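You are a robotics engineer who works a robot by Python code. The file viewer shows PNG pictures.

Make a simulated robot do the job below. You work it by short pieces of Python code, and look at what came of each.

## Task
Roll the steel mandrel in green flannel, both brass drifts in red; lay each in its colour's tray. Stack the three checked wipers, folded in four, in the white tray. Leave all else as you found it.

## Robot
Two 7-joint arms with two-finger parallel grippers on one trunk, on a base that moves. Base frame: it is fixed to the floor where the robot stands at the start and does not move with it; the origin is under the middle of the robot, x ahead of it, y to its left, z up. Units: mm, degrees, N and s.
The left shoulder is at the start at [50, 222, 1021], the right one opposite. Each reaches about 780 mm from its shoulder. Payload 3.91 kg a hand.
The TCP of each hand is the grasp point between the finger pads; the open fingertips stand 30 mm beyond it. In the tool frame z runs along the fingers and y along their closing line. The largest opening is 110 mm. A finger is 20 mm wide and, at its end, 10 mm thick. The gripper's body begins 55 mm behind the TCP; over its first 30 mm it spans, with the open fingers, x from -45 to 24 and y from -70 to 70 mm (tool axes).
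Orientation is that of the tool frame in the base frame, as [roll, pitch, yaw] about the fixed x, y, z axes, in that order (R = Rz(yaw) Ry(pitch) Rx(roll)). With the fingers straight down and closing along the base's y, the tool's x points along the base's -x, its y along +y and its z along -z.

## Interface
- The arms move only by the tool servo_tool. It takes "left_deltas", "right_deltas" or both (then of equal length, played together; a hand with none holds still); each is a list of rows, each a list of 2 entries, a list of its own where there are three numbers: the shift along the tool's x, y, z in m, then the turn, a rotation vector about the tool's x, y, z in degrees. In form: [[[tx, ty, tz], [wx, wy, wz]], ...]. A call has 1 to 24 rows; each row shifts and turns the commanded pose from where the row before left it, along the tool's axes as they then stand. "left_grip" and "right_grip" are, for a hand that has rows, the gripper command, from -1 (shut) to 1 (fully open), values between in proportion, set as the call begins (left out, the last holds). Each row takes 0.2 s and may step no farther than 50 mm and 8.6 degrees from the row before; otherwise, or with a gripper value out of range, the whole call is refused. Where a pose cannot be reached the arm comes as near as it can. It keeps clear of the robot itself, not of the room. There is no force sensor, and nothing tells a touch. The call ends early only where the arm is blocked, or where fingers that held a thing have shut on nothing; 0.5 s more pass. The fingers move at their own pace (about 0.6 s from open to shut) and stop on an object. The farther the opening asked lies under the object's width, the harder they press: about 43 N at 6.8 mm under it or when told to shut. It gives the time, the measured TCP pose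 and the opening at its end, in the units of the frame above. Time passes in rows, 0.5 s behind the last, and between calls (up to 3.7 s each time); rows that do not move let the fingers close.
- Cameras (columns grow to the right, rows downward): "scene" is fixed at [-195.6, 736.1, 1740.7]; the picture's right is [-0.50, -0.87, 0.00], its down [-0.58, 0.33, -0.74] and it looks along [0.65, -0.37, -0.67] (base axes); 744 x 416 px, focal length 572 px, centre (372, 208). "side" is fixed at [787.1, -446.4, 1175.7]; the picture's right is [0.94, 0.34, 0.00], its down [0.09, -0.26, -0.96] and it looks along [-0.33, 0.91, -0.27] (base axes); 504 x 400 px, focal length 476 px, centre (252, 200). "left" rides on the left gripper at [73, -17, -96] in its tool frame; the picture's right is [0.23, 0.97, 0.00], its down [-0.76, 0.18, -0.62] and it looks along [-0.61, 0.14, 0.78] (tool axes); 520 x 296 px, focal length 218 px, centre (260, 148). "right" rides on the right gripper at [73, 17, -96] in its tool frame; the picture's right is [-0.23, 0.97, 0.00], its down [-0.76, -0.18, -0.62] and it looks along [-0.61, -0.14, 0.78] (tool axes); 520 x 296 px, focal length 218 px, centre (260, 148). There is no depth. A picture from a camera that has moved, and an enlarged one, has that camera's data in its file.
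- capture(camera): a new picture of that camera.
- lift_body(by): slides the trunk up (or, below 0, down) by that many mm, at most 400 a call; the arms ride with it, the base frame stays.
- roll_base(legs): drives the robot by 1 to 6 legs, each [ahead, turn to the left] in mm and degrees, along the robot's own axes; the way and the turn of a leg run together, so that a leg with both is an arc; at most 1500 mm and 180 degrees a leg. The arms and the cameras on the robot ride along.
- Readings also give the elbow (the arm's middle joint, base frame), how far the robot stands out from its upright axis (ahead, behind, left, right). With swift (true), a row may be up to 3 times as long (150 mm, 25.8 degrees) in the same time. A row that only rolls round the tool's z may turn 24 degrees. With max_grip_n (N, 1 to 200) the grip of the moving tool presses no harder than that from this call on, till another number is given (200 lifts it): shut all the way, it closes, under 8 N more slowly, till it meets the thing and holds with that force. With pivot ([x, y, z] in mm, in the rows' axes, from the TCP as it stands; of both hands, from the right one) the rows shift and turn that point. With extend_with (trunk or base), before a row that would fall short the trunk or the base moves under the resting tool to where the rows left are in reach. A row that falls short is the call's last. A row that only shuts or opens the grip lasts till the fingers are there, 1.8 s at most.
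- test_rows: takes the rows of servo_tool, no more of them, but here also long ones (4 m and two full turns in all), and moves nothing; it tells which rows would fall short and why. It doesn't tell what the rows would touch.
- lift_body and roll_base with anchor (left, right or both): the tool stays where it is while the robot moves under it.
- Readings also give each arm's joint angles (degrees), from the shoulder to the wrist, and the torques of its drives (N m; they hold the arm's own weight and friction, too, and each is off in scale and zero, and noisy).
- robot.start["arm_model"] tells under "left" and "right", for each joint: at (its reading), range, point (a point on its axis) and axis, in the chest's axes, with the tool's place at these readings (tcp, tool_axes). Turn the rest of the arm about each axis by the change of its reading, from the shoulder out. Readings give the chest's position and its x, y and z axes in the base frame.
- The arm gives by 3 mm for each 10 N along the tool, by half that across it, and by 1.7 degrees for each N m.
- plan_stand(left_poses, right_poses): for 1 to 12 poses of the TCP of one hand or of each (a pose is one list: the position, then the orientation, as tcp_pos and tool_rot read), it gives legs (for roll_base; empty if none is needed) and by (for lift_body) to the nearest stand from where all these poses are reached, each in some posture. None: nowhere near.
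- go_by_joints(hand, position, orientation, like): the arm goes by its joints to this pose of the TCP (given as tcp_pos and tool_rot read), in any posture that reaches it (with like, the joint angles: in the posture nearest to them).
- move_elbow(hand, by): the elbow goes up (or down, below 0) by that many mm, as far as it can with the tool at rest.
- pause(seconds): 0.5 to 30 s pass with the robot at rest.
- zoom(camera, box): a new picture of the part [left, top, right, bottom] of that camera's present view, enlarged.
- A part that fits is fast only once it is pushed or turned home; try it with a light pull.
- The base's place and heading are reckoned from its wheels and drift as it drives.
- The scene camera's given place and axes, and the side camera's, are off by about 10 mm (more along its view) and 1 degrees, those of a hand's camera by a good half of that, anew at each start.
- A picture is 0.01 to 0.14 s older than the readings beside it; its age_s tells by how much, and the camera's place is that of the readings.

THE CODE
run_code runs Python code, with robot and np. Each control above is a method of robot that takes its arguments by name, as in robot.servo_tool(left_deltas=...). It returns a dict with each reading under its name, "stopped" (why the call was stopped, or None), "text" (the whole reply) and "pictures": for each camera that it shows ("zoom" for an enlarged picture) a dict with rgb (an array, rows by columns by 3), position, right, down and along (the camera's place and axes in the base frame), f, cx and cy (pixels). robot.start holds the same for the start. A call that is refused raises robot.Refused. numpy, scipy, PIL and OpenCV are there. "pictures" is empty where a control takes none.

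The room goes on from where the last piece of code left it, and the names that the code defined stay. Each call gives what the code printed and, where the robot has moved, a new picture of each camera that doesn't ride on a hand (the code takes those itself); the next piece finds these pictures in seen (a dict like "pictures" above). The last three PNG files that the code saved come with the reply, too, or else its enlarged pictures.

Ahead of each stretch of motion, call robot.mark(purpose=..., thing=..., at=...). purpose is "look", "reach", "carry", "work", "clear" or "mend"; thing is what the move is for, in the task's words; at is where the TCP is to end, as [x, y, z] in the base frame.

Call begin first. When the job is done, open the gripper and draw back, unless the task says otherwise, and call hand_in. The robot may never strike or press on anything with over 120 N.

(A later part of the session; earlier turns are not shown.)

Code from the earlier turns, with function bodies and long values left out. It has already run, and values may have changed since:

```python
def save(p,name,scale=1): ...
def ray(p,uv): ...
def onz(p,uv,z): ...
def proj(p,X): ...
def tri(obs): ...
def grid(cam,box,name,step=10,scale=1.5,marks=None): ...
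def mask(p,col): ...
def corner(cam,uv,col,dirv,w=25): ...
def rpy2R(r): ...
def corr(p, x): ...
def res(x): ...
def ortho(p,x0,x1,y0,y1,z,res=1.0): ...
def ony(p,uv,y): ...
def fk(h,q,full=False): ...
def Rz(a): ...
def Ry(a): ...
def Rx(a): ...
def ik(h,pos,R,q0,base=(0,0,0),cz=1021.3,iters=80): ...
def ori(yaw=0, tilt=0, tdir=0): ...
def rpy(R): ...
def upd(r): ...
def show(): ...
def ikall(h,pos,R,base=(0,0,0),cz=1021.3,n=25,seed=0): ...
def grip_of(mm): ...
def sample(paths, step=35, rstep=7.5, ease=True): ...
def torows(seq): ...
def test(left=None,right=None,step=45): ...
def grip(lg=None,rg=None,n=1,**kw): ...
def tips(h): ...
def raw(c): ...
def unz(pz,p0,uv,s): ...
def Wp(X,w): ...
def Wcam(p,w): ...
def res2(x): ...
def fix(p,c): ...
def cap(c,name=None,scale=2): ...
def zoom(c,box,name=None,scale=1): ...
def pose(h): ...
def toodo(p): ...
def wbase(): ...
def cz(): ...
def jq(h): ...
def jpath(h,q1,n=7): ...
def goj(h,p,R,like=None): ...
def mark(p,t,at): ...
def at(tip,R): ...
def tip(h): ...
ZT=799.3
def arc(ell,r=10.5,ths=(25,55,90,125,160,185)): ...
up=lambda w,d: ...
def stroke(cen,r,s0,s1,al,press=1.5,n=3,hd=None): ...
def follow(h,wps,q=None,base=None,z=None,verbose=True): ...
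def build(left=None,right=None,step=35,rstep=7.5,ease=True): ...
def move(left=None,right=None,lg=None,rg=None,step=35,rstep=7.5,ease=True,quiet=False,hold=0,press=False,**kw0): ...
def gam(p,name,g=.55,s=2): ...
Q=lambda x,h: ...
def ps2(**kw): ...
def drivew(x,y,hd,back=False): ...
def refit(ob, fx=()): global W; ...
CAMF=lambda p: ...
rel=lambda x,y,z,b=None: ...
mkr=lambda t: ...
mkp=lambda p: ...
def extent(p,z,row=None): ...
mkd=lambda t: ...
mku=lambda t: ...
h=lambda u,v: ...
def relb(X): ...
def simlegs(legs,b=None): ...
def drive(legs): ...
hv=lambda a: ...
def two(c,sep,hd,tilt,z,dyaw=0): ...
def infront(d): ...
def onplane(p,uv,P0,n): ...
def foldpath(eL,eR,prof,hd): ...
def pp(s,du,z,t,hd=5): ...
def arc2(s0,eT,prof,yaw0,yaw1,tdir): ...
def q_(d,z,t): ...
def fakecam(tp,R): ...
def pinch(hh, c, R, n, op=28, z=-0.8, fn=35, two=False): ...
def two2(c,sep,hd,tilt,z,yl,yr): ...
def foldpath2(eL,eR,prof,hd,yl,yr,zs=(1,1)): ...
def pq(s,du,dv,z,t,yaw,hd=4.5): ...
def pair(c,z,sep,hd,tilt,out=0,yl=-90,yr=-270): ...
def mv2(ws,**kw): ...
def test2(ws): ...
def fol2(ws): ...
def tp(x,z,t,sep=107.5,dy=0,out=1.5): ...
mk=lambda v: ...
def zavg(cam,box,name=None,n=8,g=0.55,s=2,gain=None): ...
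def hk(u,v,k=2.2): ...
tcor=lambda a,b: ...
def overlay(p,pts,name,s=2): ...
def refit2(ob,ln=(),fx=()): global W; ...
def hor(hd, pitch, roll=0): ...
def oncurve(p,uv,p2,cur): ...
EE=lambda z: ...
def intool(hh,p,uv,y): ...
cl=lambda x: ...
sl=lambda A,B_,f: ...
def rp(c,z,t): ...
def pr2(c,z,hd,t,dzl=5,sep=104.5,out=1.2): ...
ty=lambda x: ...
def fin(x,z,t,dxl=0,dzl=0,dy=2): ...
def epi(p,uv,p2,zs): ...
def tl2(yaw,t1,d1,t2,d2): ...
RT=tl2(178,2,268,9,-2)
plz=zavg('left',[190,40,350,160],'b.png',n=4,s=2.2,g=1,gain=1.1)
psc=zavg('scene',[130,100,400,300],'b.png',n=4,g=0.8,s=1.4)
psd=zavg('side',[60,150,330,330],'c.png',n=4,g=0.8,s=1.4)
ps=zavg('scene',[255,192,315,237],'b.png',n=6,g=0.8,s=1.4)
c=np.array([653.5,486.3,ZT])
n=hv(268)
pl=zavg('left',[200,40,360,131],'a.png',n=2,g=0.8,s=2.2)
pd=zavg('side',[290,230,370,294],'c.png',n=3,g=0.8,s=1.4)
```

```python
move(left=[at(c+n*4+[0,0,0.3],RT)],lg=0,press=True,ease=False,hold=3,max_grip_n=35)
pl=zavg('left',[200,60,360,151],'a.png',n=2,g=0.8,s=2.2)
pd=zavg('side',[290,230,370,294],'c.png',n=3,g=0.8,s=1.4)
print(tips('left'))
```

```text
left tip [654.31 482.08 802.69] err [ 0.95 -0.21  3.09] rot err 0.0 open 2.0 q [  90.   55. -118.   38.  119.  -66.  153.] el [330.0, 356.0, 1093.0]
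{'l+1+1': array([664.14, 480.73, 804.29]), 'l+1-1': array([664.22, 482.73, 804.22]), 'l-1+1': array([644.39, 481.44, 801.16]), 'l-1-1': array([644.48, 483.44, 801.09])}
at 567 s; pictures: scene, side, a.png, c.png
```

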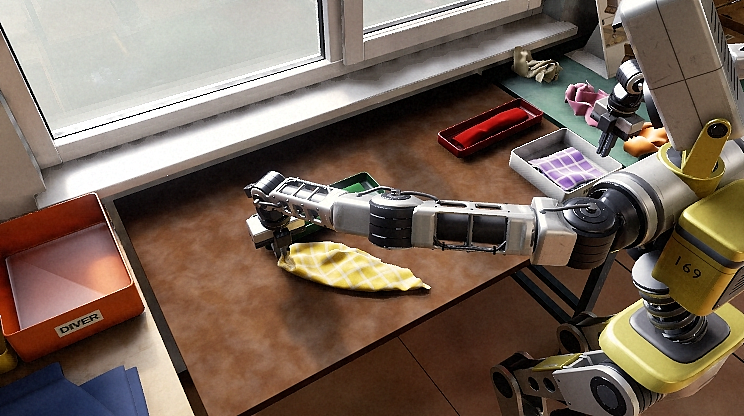

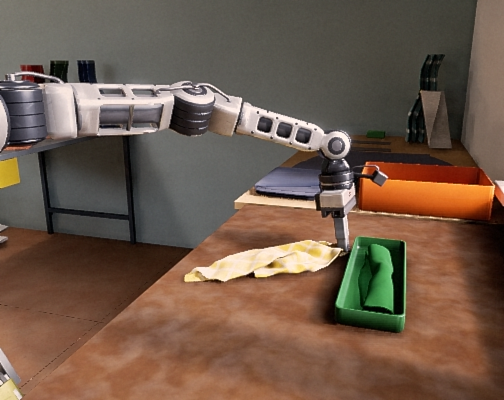

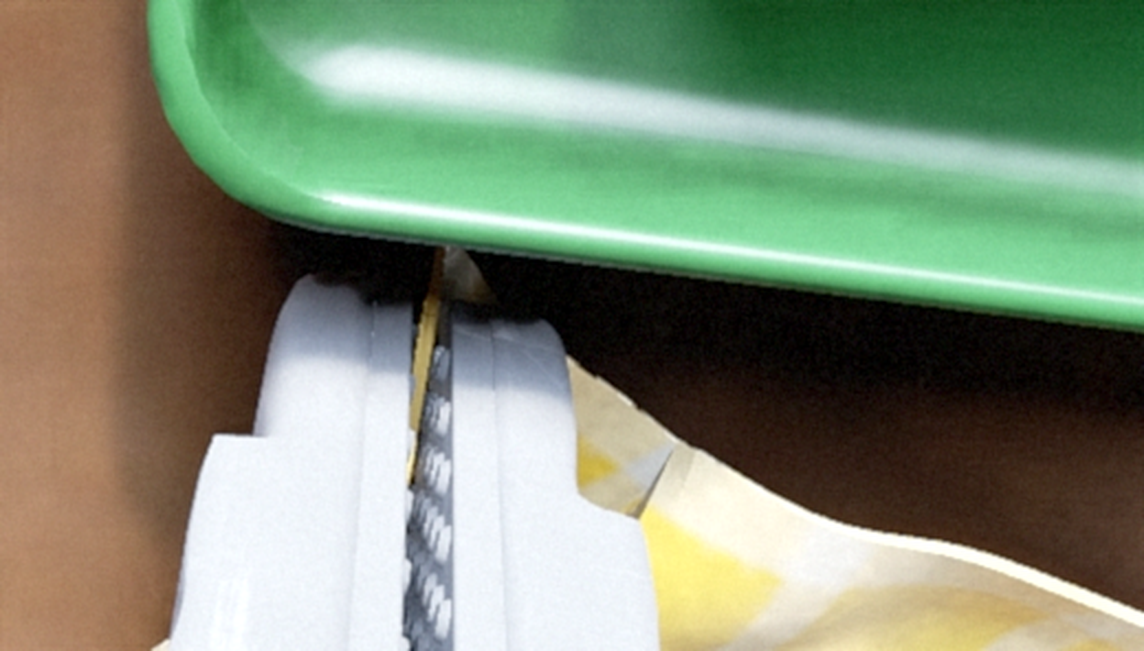

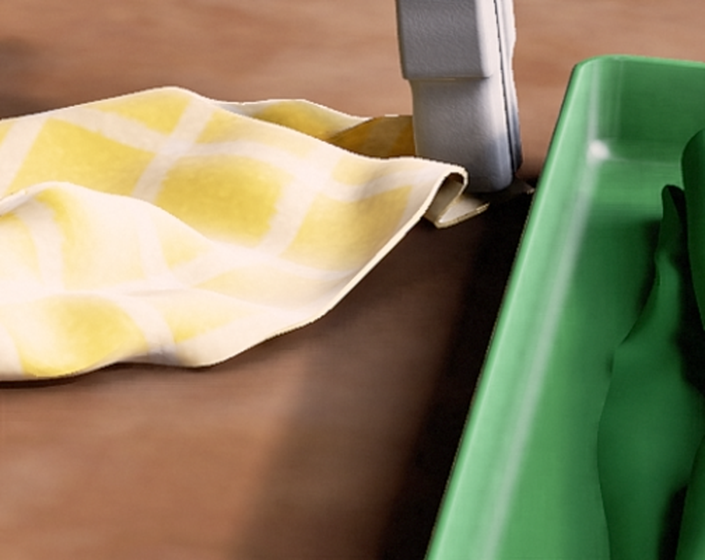

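```python
WL=[at((652,479,835),tl2(178,2,268,9,-2)),at((625,450,920),ori(172,9,0)),at((595,400,1030),ori(160,11,0)),at((580,340,1130),ori(140,14,0)),at((585,270,1195),ori(100,17,0)),at((605,200,1210),ori(55,20,0)),at((628,130,1210),ori(10,22,0)),at((650,60,1205),ori(-35,23,0))]
R0r=pose('right')[1];t0=tip('right');print(t0,jq('right'))
R1r=hor(24,24,180);t1=np.array([520,-95,1075.])
fs=[0,0.02,.12,.28,.48,.68,.86,1]
WR=[]
for f in fs:
    p=t0*(1-f)+t1*f;p[2]=t0[2]+(t1[2]-t0[2])*(1-(1-f)**2);WR.append(at(p,sl(R0r,R1r,f)))
follow('left',WL);print();q=follow('right',WR)
follow('right',[at((630,50,1090),hor(15,14,180)),at((640,55,960),hor(15,14,180))],q=q)
test(left=WL,right=WR)
```

```text
[ 504.02 -320.56  879.44] [ 108.3   66.2 -111.1  130.6  -89.5   80.   153.6]
   [647. 480. 865.] [  97.   57. -119.   43.  116.  -69.  156.] 0.1 [ 359.  375. 1112.]
   [620. 450. 950.] [ 116.   66. -123.   66.  104.  -77.  165.] 0.0 [ 307.  399. 1151.]
   [ 589.  400. 1059.] [ 134.   70. -120.   80.  101.  -92.  165.] 0.0 [ 273.  405. 1175.]
   [ 573.  340. 1159.] [ 143.   65. -115.   84.  105. -102.  155.] 0.0 [ 275.  392. 1212.]
   [ 576.  270. 1224.] [ 145.   55. -109.   82.  110. -105.  124.] 0.0 [ 296.  364. 1251.]
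   [ 595.  200. 1238.] [ 142.   47. -103.   83.  111. -102.   88.] 0.3 [ 323.  337. 1269.]
   [ 617.  130. 1238.] [137.  38. -99.  81. 109. -99.  51.] 0.3 [ 356.  302. 1281.]
   [ 638.   60. 1233.] [133.  28. -95.  76. 107. -97.  12.] 0.3 [ 389.  256. 1287.]

   [ 503. -321.  909.] [ 108.   66. -111.  131.  -89.   80.  154.] 0.0 [ 356. -576. 1138.]
   [ 502. -316.  917.] [ 109.   65. -111.  132.  -90.   81.  154.] 0.0 [ 359. -573. 1142.]
   [ 500. -292.  953.] [ 115.   59. -108.  136.  -90.   84.  154.] 0.1 [ 377. -557. 1166.]
   [ 497. -255. 1001.] [ 122.   50. -103.  140.  -90.   87.  151.] 0.2 [ 399. -524. 1207.]
   [ 494. -211. 1046.] [128.  39. -99. 142. -94.  89. 143.] 0.3 [ 411. -482. 1250.]
   [ 492. -169. 1074.] [ 132.   32.  -97.  144. -103.   88.  133.] 5.6 [ 414. -451. 1275.]
   [ 493. -133. 1086.] [ 134.   29.  -99.  144. -116.   83.  123.] 21.8 [ 416. -433. 1286.]
   [ 495. -106. 1087.] [ 134.   27. -104.  144. -130.   78.  114.] 32.5 [ 418. -425. 1288.]
   [ 602.   42. 1097.] [ 126.   -5. -109.  107. -138.   80.  116.] 0.0 [ 454. -264. 1268.]
   [612.  47. 967.] [ 111.  -13. -123.  103. -152.   82.  130.] 0.0 [ 478. -220. 1196.]
right hand would fall short: row 15, 16, 17, 18, 19, 20, 21, 22, 23, 24 (row 15: joint 4 at its end (1 is at the shoulder); short by 6.0 mm and 5.0 degrees; the last pose is in reach with the trunk moved by -50.0 mm; with extend_with the robot looks for a place from which the rows are in reach)
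at 567 s; pictures: scene, side
```

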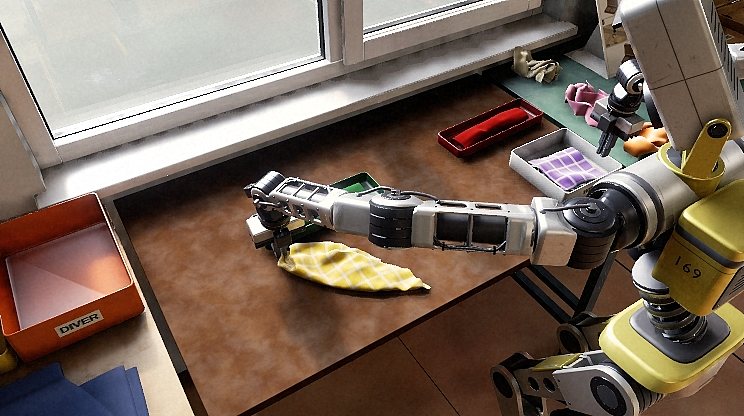

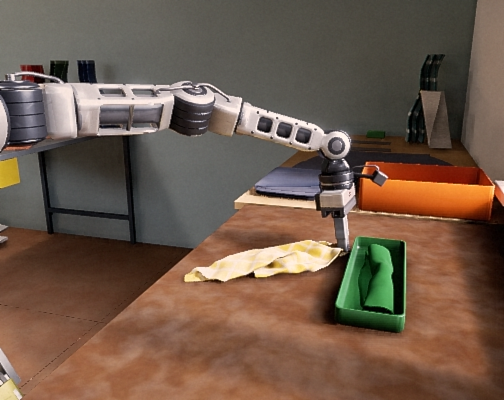

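```python
R1r=hor(22,22,180);t1=np.array([555,-25,1085.])
PR=[t0,t0+[2,2,15],(520,-295,935),(540,-255,990),(555,-200,1035),(560,-140,1065),(558,-80,1080),t1]
WR=[at(p,sl(R0r,R1r,f)) for p,f in zip(PR,fs)]
q=follow('right',WR)
Rg=hor(15,14,180)
q=follow('right',[at((630,50,1090),Rg),at((640,55,960),Rg)],q=q)
hd=3
fl,fr=two2(cl(685),240,hd,25,298,-88,-88)
g0=np.array([640,55,960.]);g1=fr[0]+30*fr[1][:,2]
follow('right',[at(g0*(1-f)+g1*f,sl(Rg,fr[1],f)) for f in (.2,.4,.6,.8,1)],q=q)
test(left=WL,right=WR)
print({j:robot.start['arm_model']['right'][j] for j in ['range']} if isinstance(robot.start['arm_model']['right'],dict) and 'range' in robot.start['arm_model']['right'] else str(robot.start['arm_model']['right'])[:900])
```

```text
[ 503. -321.  909.] [ 108.   66. -111.  131.  -89.   80.  154.] 0.0 [ 356. -576. 1138.]
   [ 504. -319.  924.] [ 110.   66. -110.  131.  -88.   82.  153.] 0.0 [ 357. -574. 1144.]
   [ 514. -293.  964.] [ 116.   59. -107.  132.  -88.   85.  151.] 0.1 [ 380. -554. 1171.]
   [ 529. -252. 1018.] [ 122.   48. -103.  132.  -90.   88.  146.] 0.3 [ 404. -516. 1213.]
   [ 537. -198. 1059.] [ 127.   36. -100.  133.  -97.   88.  138.] 0.3 [ 421. -469. 1250.]
   [ 537. -141. 1084.] [ 130.   27. -100.  134. -107.   86.  130.] 0.3 [ 430. -425. 1275.]
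   [ 532.  -86. 1094.] [ 131.   19. -101.  135. -120.   83.  122.] 0.2 [ 434. -386. 1288.]
   [ 529.  -35. 1096.] [ 132.   12. -104.  132. -131.   78.  116.] 0.2 [ 438. -351. 1294.]
   [ 602.   42. 1097.] [ 126.   -5. -109.  107. -138.   79.  117.] 0.0 [ 452. -263. 1271.]
   [612.  47. 967.] [ 112.  -14. -124.  103. -152.   82.  130.] 0.0 [ 477. -218. 1197.]
   [ 625.   15. 1000.] [ 124.   -3. -124.  110. -143.   63.  111.] 0.0 [ 464. -273. 1256.]
   [ 638.  -16. 1032.] [ 135.    4. -127.  109. -124.   44.   82.] 0.0 [ 433. -310. 1302.]
   [ 652.  -46. 1064.] [ 141.    7. -129.  102.  -90.   37.   33.] 0.0 [ 411. -331. 1323.]
   [ 665.  -73. 1095.] [ 138.   11. -123.   91.  -69.   52.   -7.] 0.0 [ 418. -346. 1315.]
   [ 679.  -99. 1124.] [ 137.    8. -121.   77.  -61.   70.  -35.] 0.0 [ 425. -334. 1310.]
every row is in reach
{'range': [[-66.0, 170.0], [-23.0, 147.0], [-147.0, 147.0], [2.0, 144.0], [-164.0, 164.0], [-115.0, 115.0], [-172.0, 172.0]]}
at 567 s; pictures: scene, side
```

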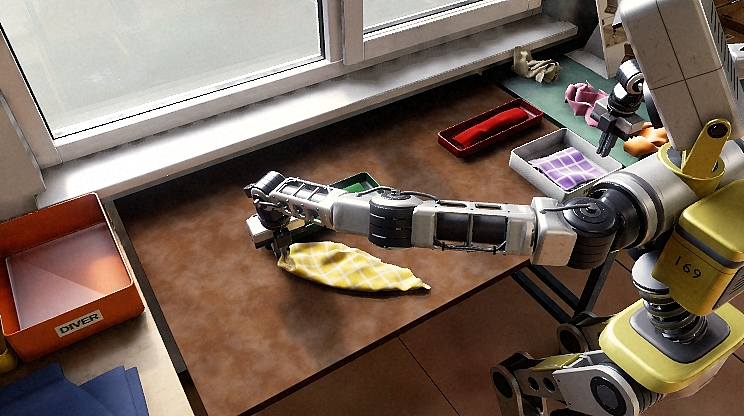

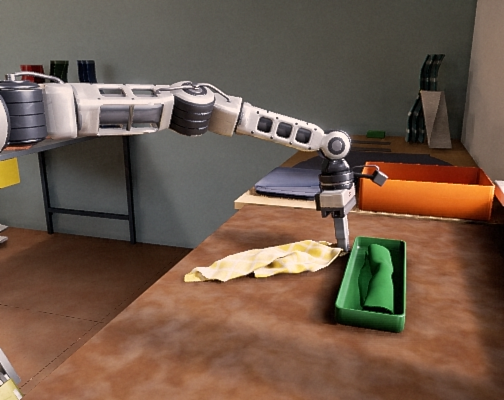

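```python
mark('carry','yellow checked wiper',[650,60,1205])
move(left=WL[:4],right=WR[:4],step=30)
pl=cap('left','a.png',2.2)
pd=zavg('side',[180,60,420,300],'c.png',n=2,g=0.8,s=1.2)
```

```text
left tip [ 580.75  340.28 1130.17] err [0.85 0.32 0.19] rot err 0.2 open 2.0 q [ 141.   65. -113.   83.  105. -103.  155.] el [239.0, 384.0, 1209.0]
right tip [ 540.87 -254.42  989.85] err [ 0.8   0.55 -0.17] rot err 0.2 open 3.5 q [ 121.   48. -102.  132.  -90.   88.  146.] el [336.0, -529.0, 1210.0]
at 572 s; pictures: scene, side, a.png, c.png
```

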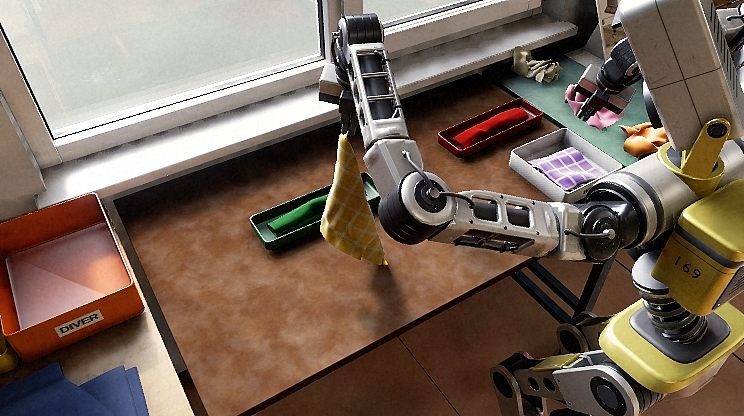

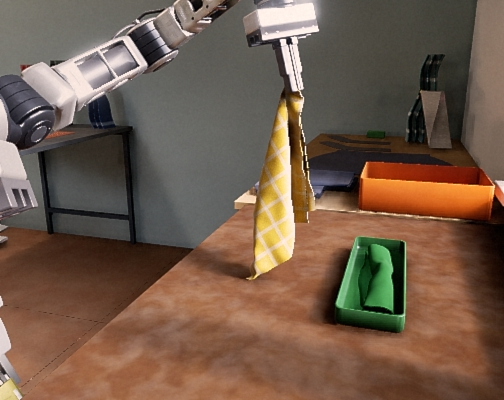

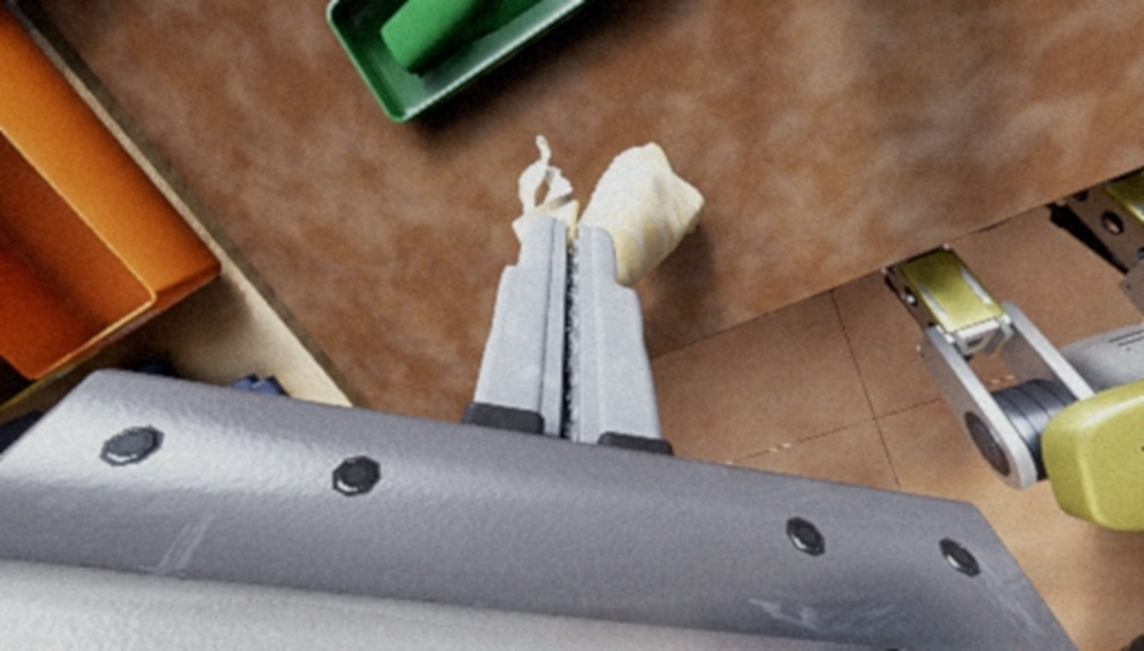

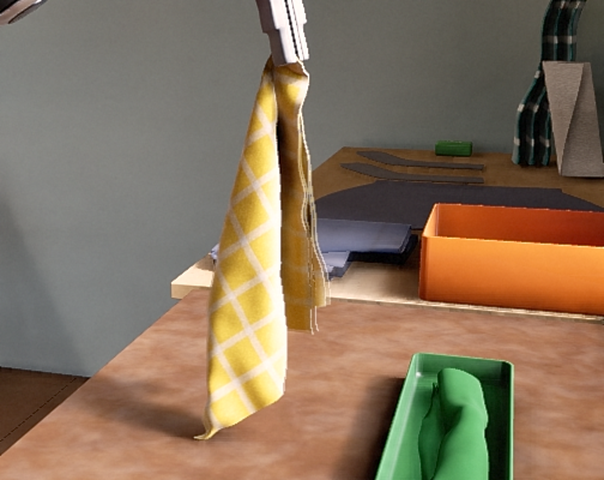

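```python
pl=zavg('left',[200,40,340,140],'a.png',n=4,g=1.2,s=2.2)
ps=zavg('scene',[280,120,420,275],'b.png',n=4,g=0.7,s=2)
pd=zavg('side',[235,80,345,240],'c.png',n=4,g=0.8,s=2.2)
```

```text
at 573 s; pictures: a.png, b.png, c.png
```

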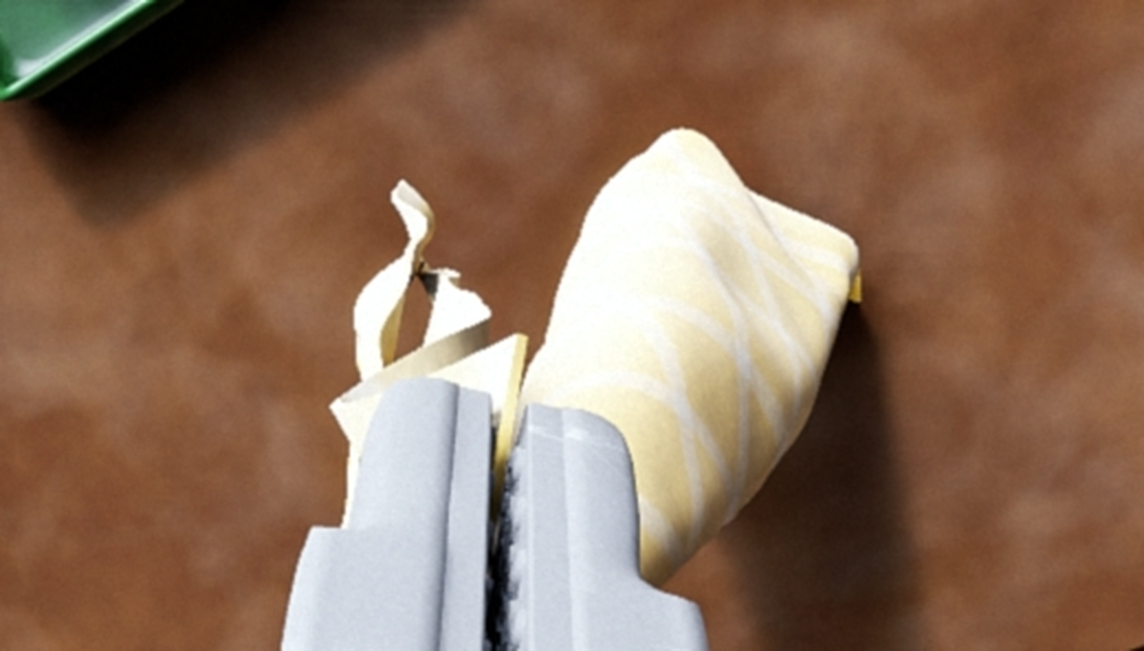

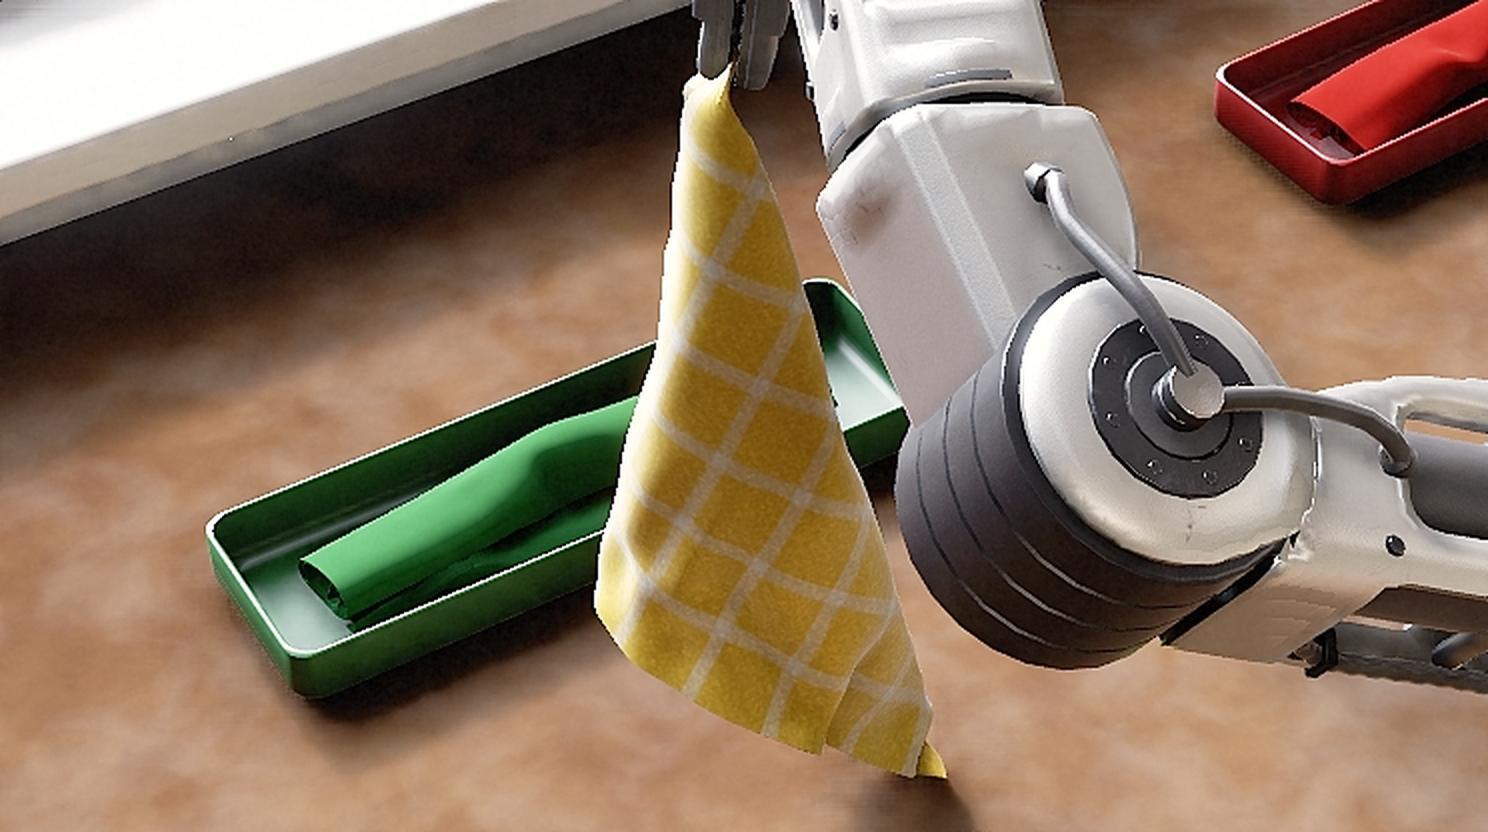

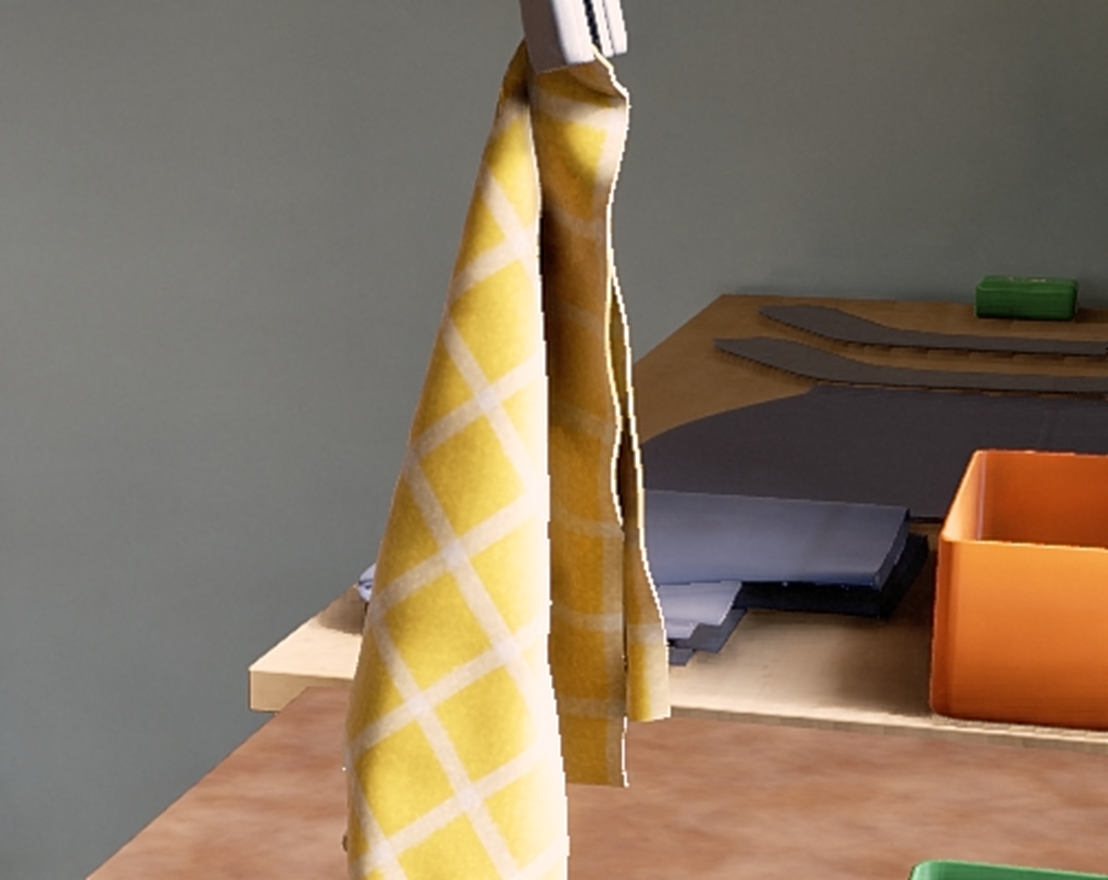

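```python
for a in ((403,180),(458,272),(420,268)):
    for b in ((626,785),(668,717)):
        print(a,b,tri([(pl,hk(*a)),(pd,hk(*b))]))
Wb_l=[hk(*x) for x in [(333,405),(352,330),(356,305),(385,270),(412,245),(402,215),(392,197),(403,180)]]
Wa_l=[hk(*x) for x in [(527,337),(490,322),(333,403),(420,345),(490,312),(478,295),(458,272),(425,270)]]
print(tip('left'))
```

```text
(403, 180) (626, 785) (array([600.06, 385.82, 887.01]), [7.2, 7.2])
(403, 180) (668, 717) (array([607.41, 381.96, 913.15]), [0.0, 0.0])
(458, 272) (626, 785) (array([586.53, 386.54, 885.66]), [5.8, 5.8])
(458, 272) (668, 717) (array([595.01, 381.97, 912.87]), [12.1, 12.1])
(420, 268) (626, 785) (array([588.04, 395.15, 882.78]), [2.4, 2.4])
(420, 268) (668, 717) (array([596.45, 390.07, 910.21]), [9.0, 9.0])
[ 580.75  340.28 1130.17]
at 573 s; pictures: none, as the robot has not moved
```

```python
WL2=[at((585,275,1192),ori(118,17,0)),at((605,205,1210),ori(88,19,-5)),at((628,135,1210),ori(54,20,-10)),at((650,75,1205),ori(24,20,-15))]
R1r=hor(28,22,180);Rc=pose('right')[1]
WR2=[at(p,sl(Rc,R1r,f)) for p,f in zip([(555,-205,1030),(560,-150,1060),(558,-100,1076),(553,-55,1082)],(.28,.56,.8,1))]
follow('left',WL2);follow('right',WR2)
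test(left=WL2,right=WR2)
```

```text
[ 576.  275. 1221.] [ 144.   56. -108.   82.  109. -105.  142.] 0.0 [ 296.  368. 1247.]
   [ 595.  206. 1238.] [ 141.   48. -103.   81.  112. -103.  120.] 0.2 [ 324.  340. 1266.]
   [ 618.  137. 1238.] [ 136.   39.  -98.   79.  112. -100.   93.] 0.3 [ 357.  306. 1276.]
   [ 640.   78. 1233.] [132.  30. -95.  73. 111. -98.  67.] 0.2 [ 388.  268. 1279.]
   [ 537. -204. 1054.] [ 125.   39. -100.  135.  -99.   88.  137.] 0.3 [ 420. -480. 1240.]
   [ 537. -153. 1079.] [ 128.   32.  -99.  138. -111.   84.  126.] 0.3 [ 427. -449. 1261.]
   [ 533. -108. 1090.] [ 129.   28. -101.  140. -124.   79.  117.] 0.2 [ 433. -428. 1270.]
   [ 528.  -68. 1093.] [ 128.   24. -104.  140. -137.   73.  109.] 0.2 [ 439. -410. 1272.]
every row is in reach
at 573 s; pictures: scene, side
```

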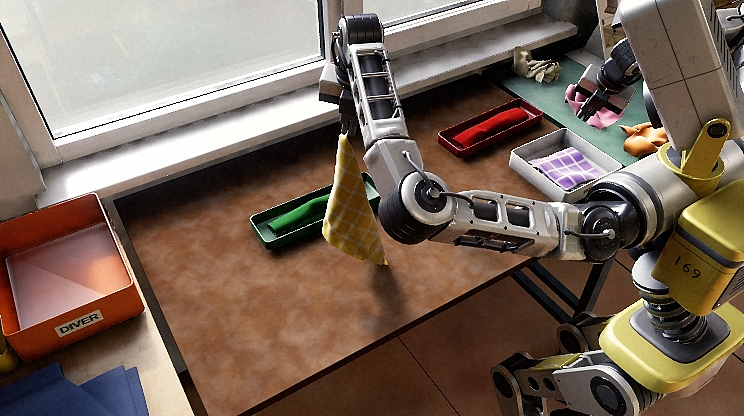

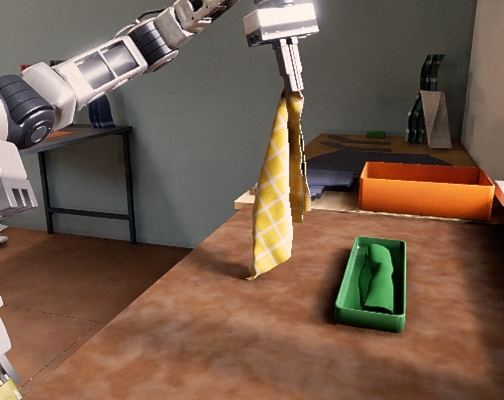

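```python
mark('carry','yellow checked wiper',[650,75,1205])
move(left=WL2,right=WR2,rg=24,step=24,rstep=6)
upd(robot.pause(seconds=3))
pl=zavg('left',[180,20,380,160],'a.png',n=2,g=1.2,s=2.2)
pr=cap('right','b.png',2.2)
pd=zavg('side',[200,20,400,330],'c.png',n=2,g=0.8,s=2.2)
```

```text
left tip [ 649.61   74.62 1204.75] err [-0.48 -0.34 -0.29] rot err 0.3 open 2.0 q [131.  30. -94.  74. 111. -98.  68.] el [345.0, 256.0, 1278.0]
right tip [ 552.48  -54.82 1082.31] err [-0.44  0.08  0.36] rot err 0.3 open 23.5 q [ 128.   24. -104.  140. -137.   73.  109.] el [373.0, -425.0, 1271.0]
at 583 s; pictures: scene, side, a.png, b.png, c.png
```

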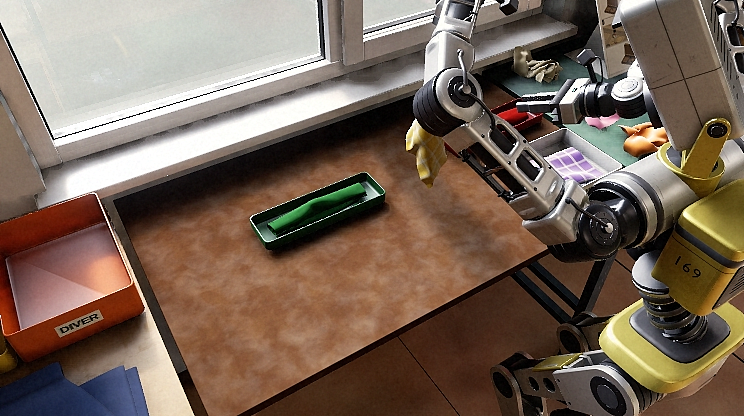

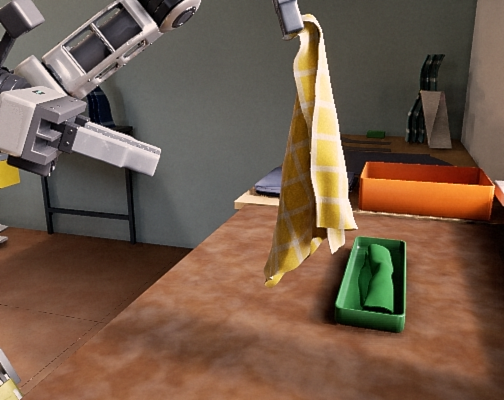

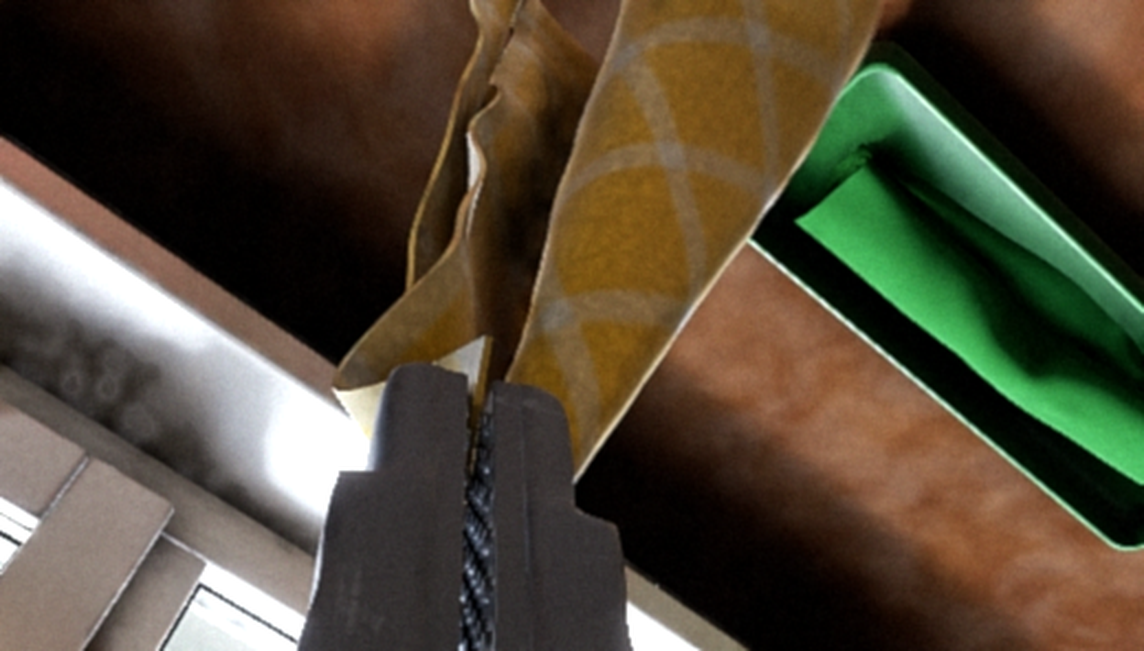

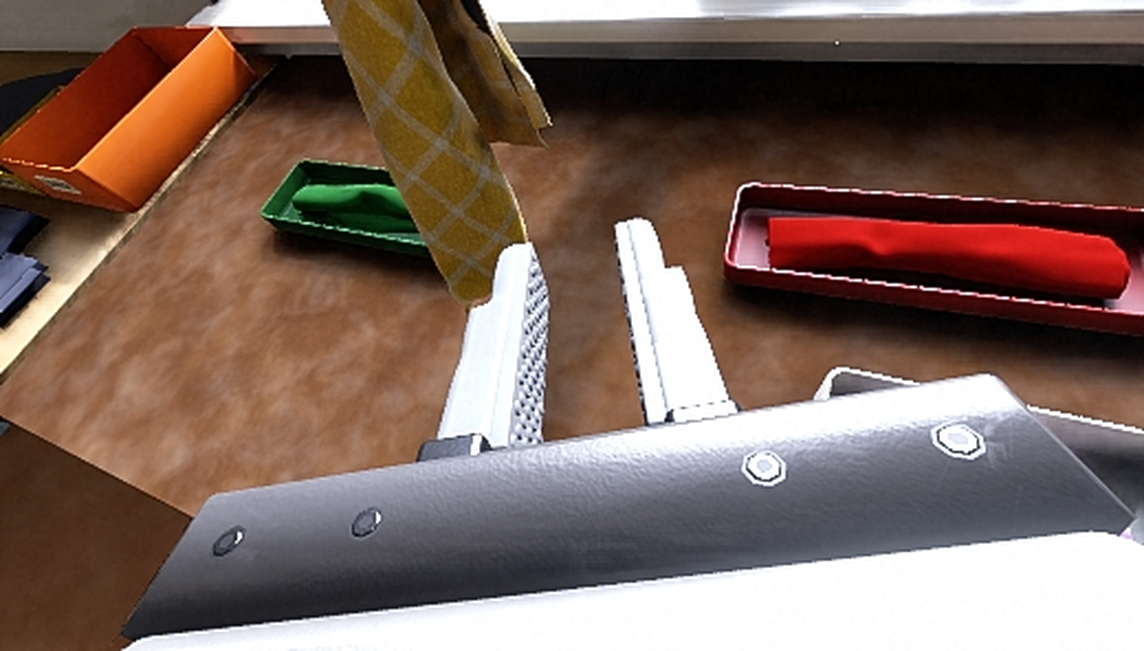

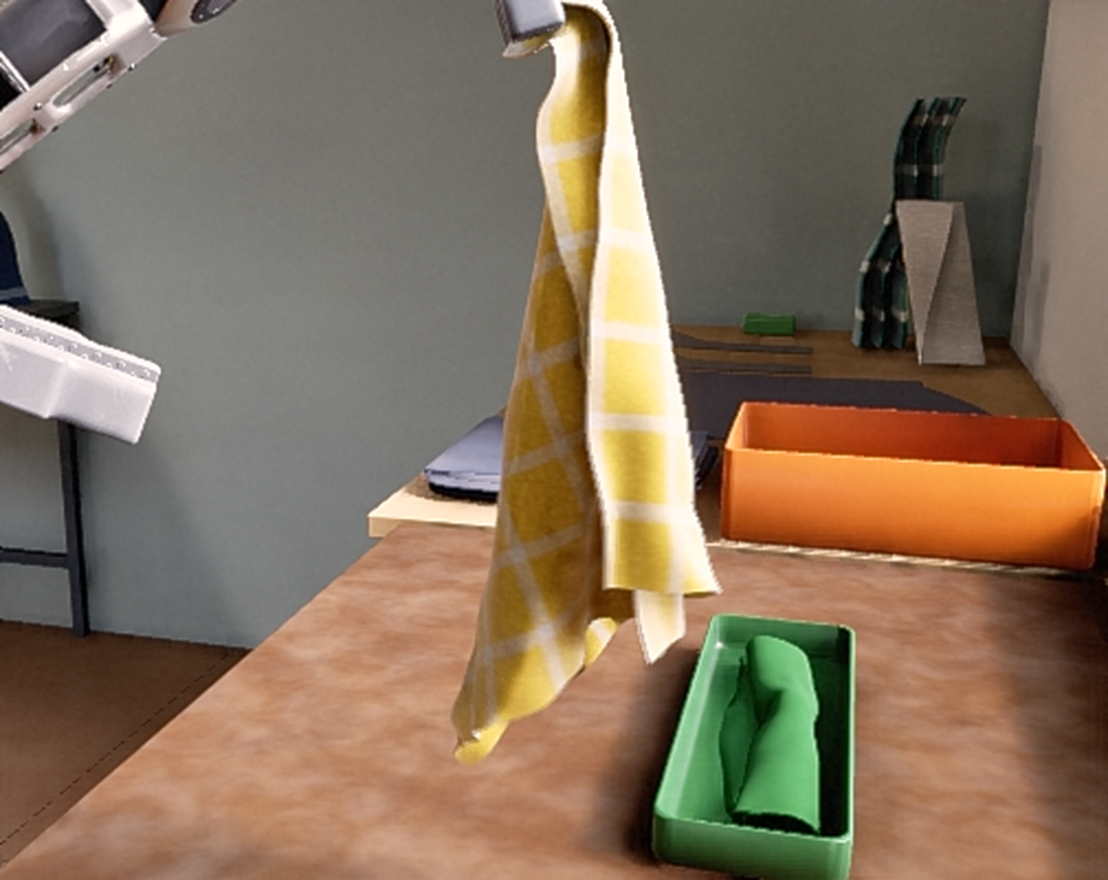

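```python
pl=zavg('left',[215,0,345,100],'a.png',n=4,g=0.6,s=2.2)
pr=zavg('right',[150,0,290,80],'b.png',n=4,g=0.55,s=2.2)
pd=zavg('side',[270,10,380,262],'c.png',n=4,g=0.9,s=2.2)
```

```text
at 583 s; pictures: a.png, b.png, c.png
```

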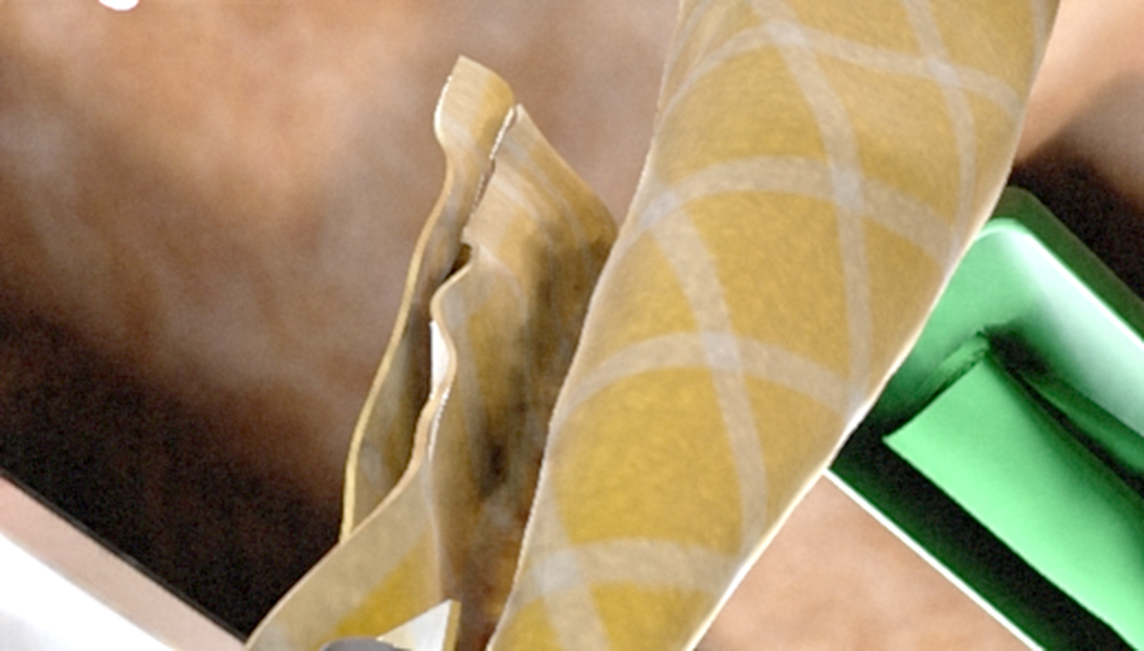

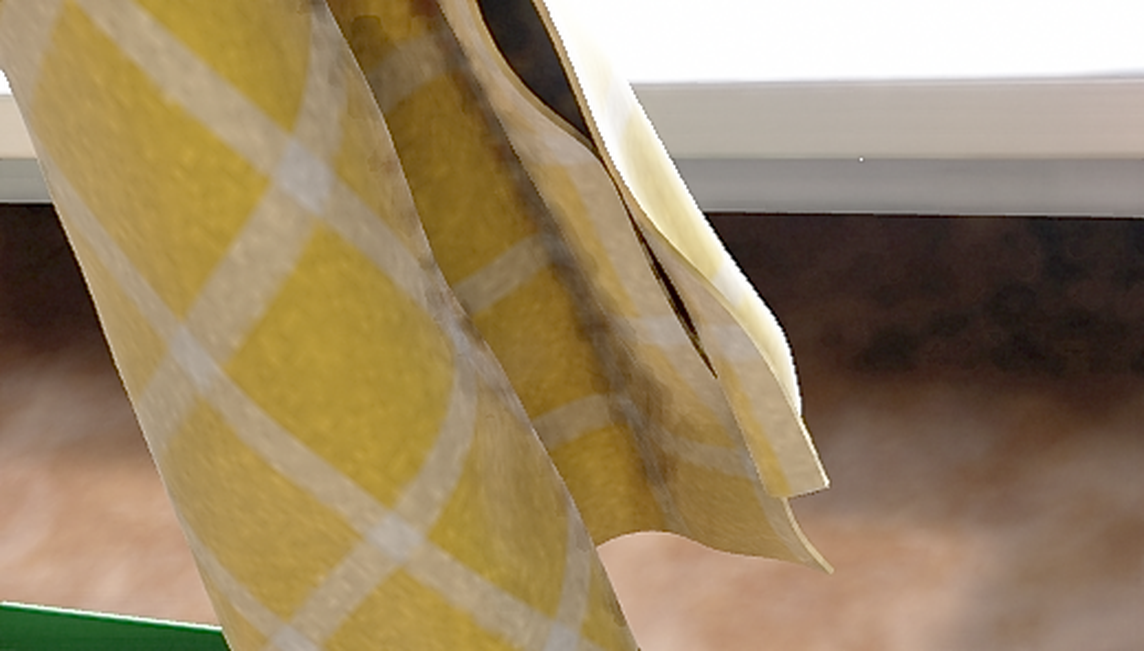

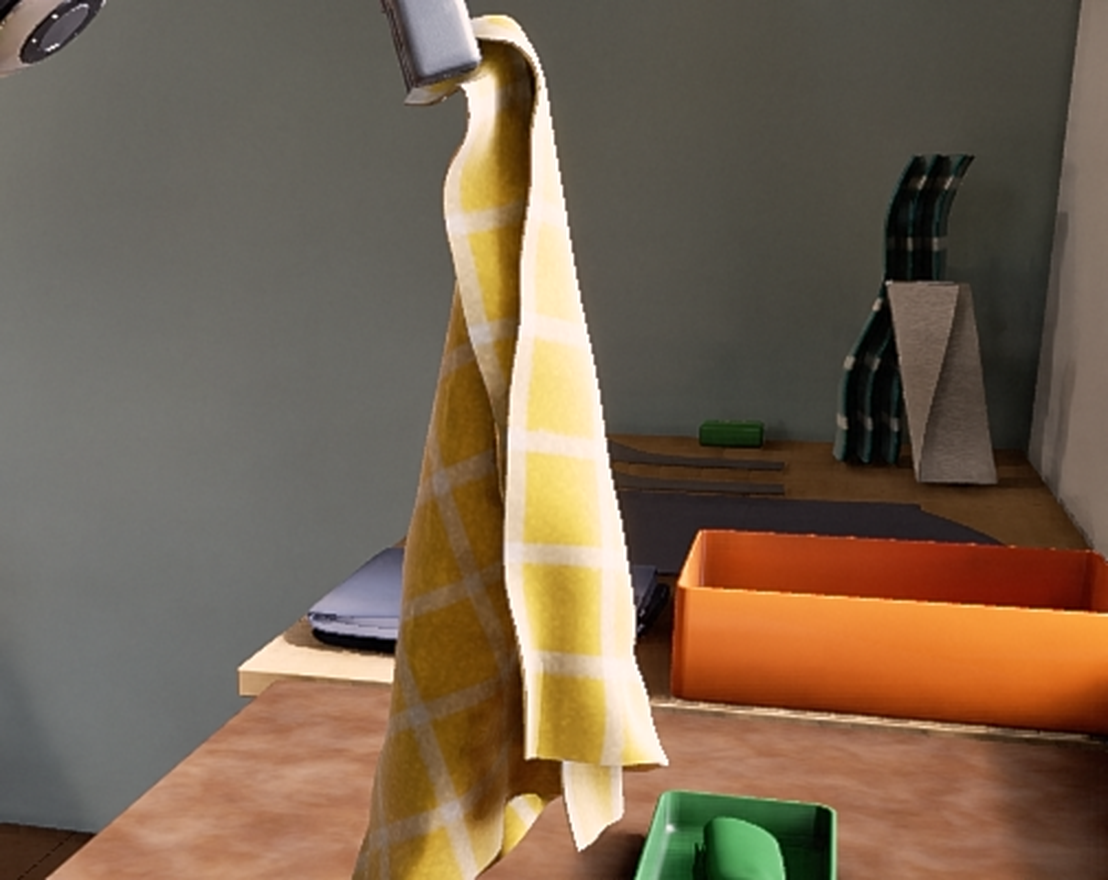

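```python
def oc(p,uv,p2,cur,t0=100,t1=700):
    o,d=ray(p,uv);ts=np.linspace(t0,t1,2400);X=o+ts[:,None]*d;U=proj(p2,X)
    cur=[hk(*c_) for c_ in cur]
    cc=np.concatenate([np.linspace(cur[i],cur[i+1],30) for i in range(len(cur)-1)])
    D=np.linalg.norm(U[:,None]-cc[None],axis=2).min(1);i=D.argmin();return X[i],round(D[i],1),U[i]*2.2
print('Cb',tri([(pl,hk(461,57)),(pr,hk(828,485))]),tri([(pl,hk(461,57)),(pr,hk(828,485)),(pd,hk(527,758))]))
print('Ca',tri([(pl,hk(518,105)),(pr,hk(831,572))]),tri([(pl,hk(518,105)),(pr,hk(831,572)),(pd,hk(583,850))]))
bl=[(461,57),(437,110),(440,150),(447,170),(415,260),(390,345),(352,460),(343,540)]
br=[(828,485),(790,410),(745,335),(690,265),(650,225),(600,150),(570,70),(540,0)]
al=[(518,105),(490,165),(465,235),(468,262),(437,300),(452,360),(420,440),(400,490),(345,540),(250,640)]
ar=[(831,572),(785,500),(755,465),(715,375),(690,335),(640,230),(595,155),(540,105),(490,40),(478,0)]
for u in [(527,758),(525,657),(506,553),(508,437),(518,320),(522,212)]:
    print('b',u,oc(pd,hk(*u),pl,bl,400,650),oc(pd,hk(*u),pr,br,400,650))
for u in [(583,850),(563,765),(497,430),(468,340),(447,220),(448,175)]:
    print('a',u,oc(pd,hk(*u),pl,al,400,650),oc(pd,hk(*u),pr,ar,400,650))
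print('T side',proj(pd,tip('left'))*2.2,{k:(proj(pd,v)*2.2).round(0) for k,v in tips('left').items()})
```

```text
Cb (array([692.8 ,  37.47, 999.35]), [0.2, 0.2]) (array([ 691.14,   36.97, 1002.19]), [0.7, 1.4, 0.9])
Ca (array([707.45,  52.46, 964.86]), [0.0, 0.0]) (array([706.6 ,  52.24, 967.31]), [0.3, 1.4, 1.5])
b (527, 758) (array([ 691.06,   37.77, 1002.9 ]), np.float64(0.4), array([460.93,  57.8 ])) (array([ 691.3 ,   36.61, 1003.3 ]), np.float64(0.7), array([822.2 , 473.32]))
b (525, 657) (array([ 688.46,   41.75, 1034.32]), np.float64(0.2), array([438.5 , 126.34])) (array([ 688.3 ,   42.54, 1034.1 ]), np.float64(0.3), array([731.56, 317.39]))
b (506, 553) (array([ 680.11,   47.75, 1065.37]), np.float64(0.5), array([441.27, 186.59])) (array([ 679.85,   48.94, 1065.11]), np.float64(0.2), array([601.62, 152.13]))
b (508, 437) (array([ 678.62,   52.08, 1100.61]), np.float64(0.4), array([403.17, 298.83])) (array([ 679.18,   49.56, 1100.98]), np.float64(65.6), array([ 490.97, -135.85]))
b (518, 320) (array([ 679.35,   57.48, 1135.41]), np.float64(0.4), array([355.95, 448.88])) (array([ 680.94,   50.27, 1135.95]), np.float64(250.4), array([ 358.22, -520.11]))
b (522, 212) (array([ 678.47,   62.19, 1166.95]), np.float64(32.7), array([309.56, 603.66])) (array([ 681.39,   48.85, 1167.11]), np.float64(470.0), array([ 210.06, -980.02]))
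a (583, 850) (array([707.36,  52.7 , 968.5 ]), np.float64(0.4), array([514.88, 111.94])) (array([707.25,  53.37, 968.23]), np.float64(0.6), array([822.15, 558.33]))
a (563, 765) (array([699.66,  53.01, 996.52]), np.float64(0.1), array([503.74, 136.13])) (array([699.25,  55.24, 995.73]), np.float64(0.1), array([757.17, 467.14]))
a (497, 430) (array([ 674.21,   56.03, 1102.04]), np.float64(0.0), array([436.98, 299.98])) (array([ 674.51,   54.73, 1102.22]), np.float64(60.2), array([ 433.59, -124.77]))
a (468, 340) (array([ 663.22,   60.45, 1128.78]), np.float64(0.2), array([451.06, 358.1 ])) (array([ 666.62,   46.85, 1129.97]), np.float64(184.0), array([ 343.25, -381.82]))
a (447, 220) (array([ 655.51,   61.32, 1164.57]), np.float64(0.1), array([407.08, 472.69])) (array([ 661.26,   39.56, 1164.95]), np.float64(417.8), array([ 182.84, -870.5 ]))
a (448, 175) (array([ 656.02,   59.46, 1177.72]), np.float64(0.3), array([355.06, 530.95])) (array([ 661.59,   38.41, 1177.54]), np.float64(533.3), array([  106.97, -1113.16]))
T side [442.57  83.49] {'l+1+1': array([411.,  94.]), 'l+1-1': array([412.,  92.]), 'l-1+1': array([473.,  75.]), 'l-1-1': array([474.,  73.])}
at 583 s; pictures: none, as the robot has not moved
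```

```python
Re=hor(68,6,180);Rc=pose('right')[1]
pre=np.array([677.5,35.5,1151])
WE=[at((600,-48,1108),sl(Rc,Re,.35)),at((645,-25,1135),sl(Rc,Re,.72)),at((668,10,1149),sl(Rc,Re,.97)),at(pre,Re)]
q=follow('right',WE)
Rg=hor(56,8,180)
q=follow('right',[at((694,76,1151),Re),at((693,62,1070),hor(62,7,180)),at((702,50,1018),Rg)],q=q)
g0=np.array([702,50,1018.])
follow('right',[at(g0*(1-f)+g1*f,sl(Rg,fr[1],f)) for f in (.2,.4,.6,.8,1)],q=q)
test(right=WE+[at((694,76,1151),Re),at((693,62,1070),hor(62,7,180)),at((702,50,1018),Rg)])
def boxpts(P,R,hand):
    pts=[[x,y,z] for x in(-45,-10,24) for y in(-70,-35,0,35,70) for z in(-55,-85)]
    cy=-17 if hand=='left' else 17
    pts+=[[73+a,cy+b,-96+c_] for a in(-20,20) for b in(-20,20) for c_ in(-25,10)]
    pts+=[[x,y,z] for x in (-10,10) for y in(-15,15) for z in(-40,-20,0,30)]
    return P+np.array(pts)@R.T
A=boxpts(*pose('left'),'left');B=boxpts(*at((694,76,1151),Re),'right')
D=np.linalg.norm(A[:,None]-B[None],axis=2);i,j=np.unravel_index(D.argmin(),D.shape);print(D.min(),A[i],B[j])
D=D[:38,:38];i,j=np.unravel_index(D.argmin(),D.shape);print(D.min(),A[i],B[j])
```

```text
[ 579.  -67. 1117.] [ 123.   37. -107.  132. -148.   47.   95.] 0.0 [ 430. -472. 1234.]
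   [ 629.  -50. 1140.] [ 118.   39. -107.  117. -152.   18.   86.] 0.0 [ 438. -479. 1210.]
   [ 656.  -17. 1152.] [ 113.   33. -105.  103. -154.    2.   82.] 0.2 [ 460. -452. 1199.]
   [ 666.    8. 1154.] [ 112.   28. -104.   97. -154.    0.   82.] 0.0 [ 472. -427. 1198.]
   [ 683.   48. 1154.] [ 110.   20. -104.   88. -154.   -0.   83.] 0.1 [ 486. -386. 1197.]
   [ 679.   36. 1074.] [  91.   23.  -92.   96. -158.   14.   70.] 0.0 [ 497. -404. 1107.]
   [ 685.   25. 1022.] [  75.   23.  -82.   98. -161.   23.   59.] 0.0 [ 489. -404. 1033.]
   [ 684.   -3. 1045.] [ 114.   22. -118.   99. -149.   13.   75.] 0.0 [ 478. -400. 1209.]
   [ 683.  -29. 1067.] [ 141.    5. -146.   96. -139.   -7.   84.] 0.0 [ 411. -324. 1324.]
   [ 682.  -53. 1088.] [ 151.   -3. -147.   91. -164.  -23.  111.] 65.9 [ 369. -282. 1354.]
   [ 681.  -77. 1107.] [ 158.  -12. -147.   87. -164.  -40.  111.] 136.2 [ 333. -241. 1365.]
   [ 679.  -99. 1124.] [ 163.  -19. -147.   83. -164.  -54.  107.] 191.9 [ 305. -205. 1364.]
every row is in reach
46.9735274981383 [ 646.43   57.2  1205.41] [ 661.86   36.48 1166.17]
54.54854052243257 [ 626.13    9.21 1293.33] [ 651.64  -20.83 1255.62]
at 583 s; pictures: scene, side
```

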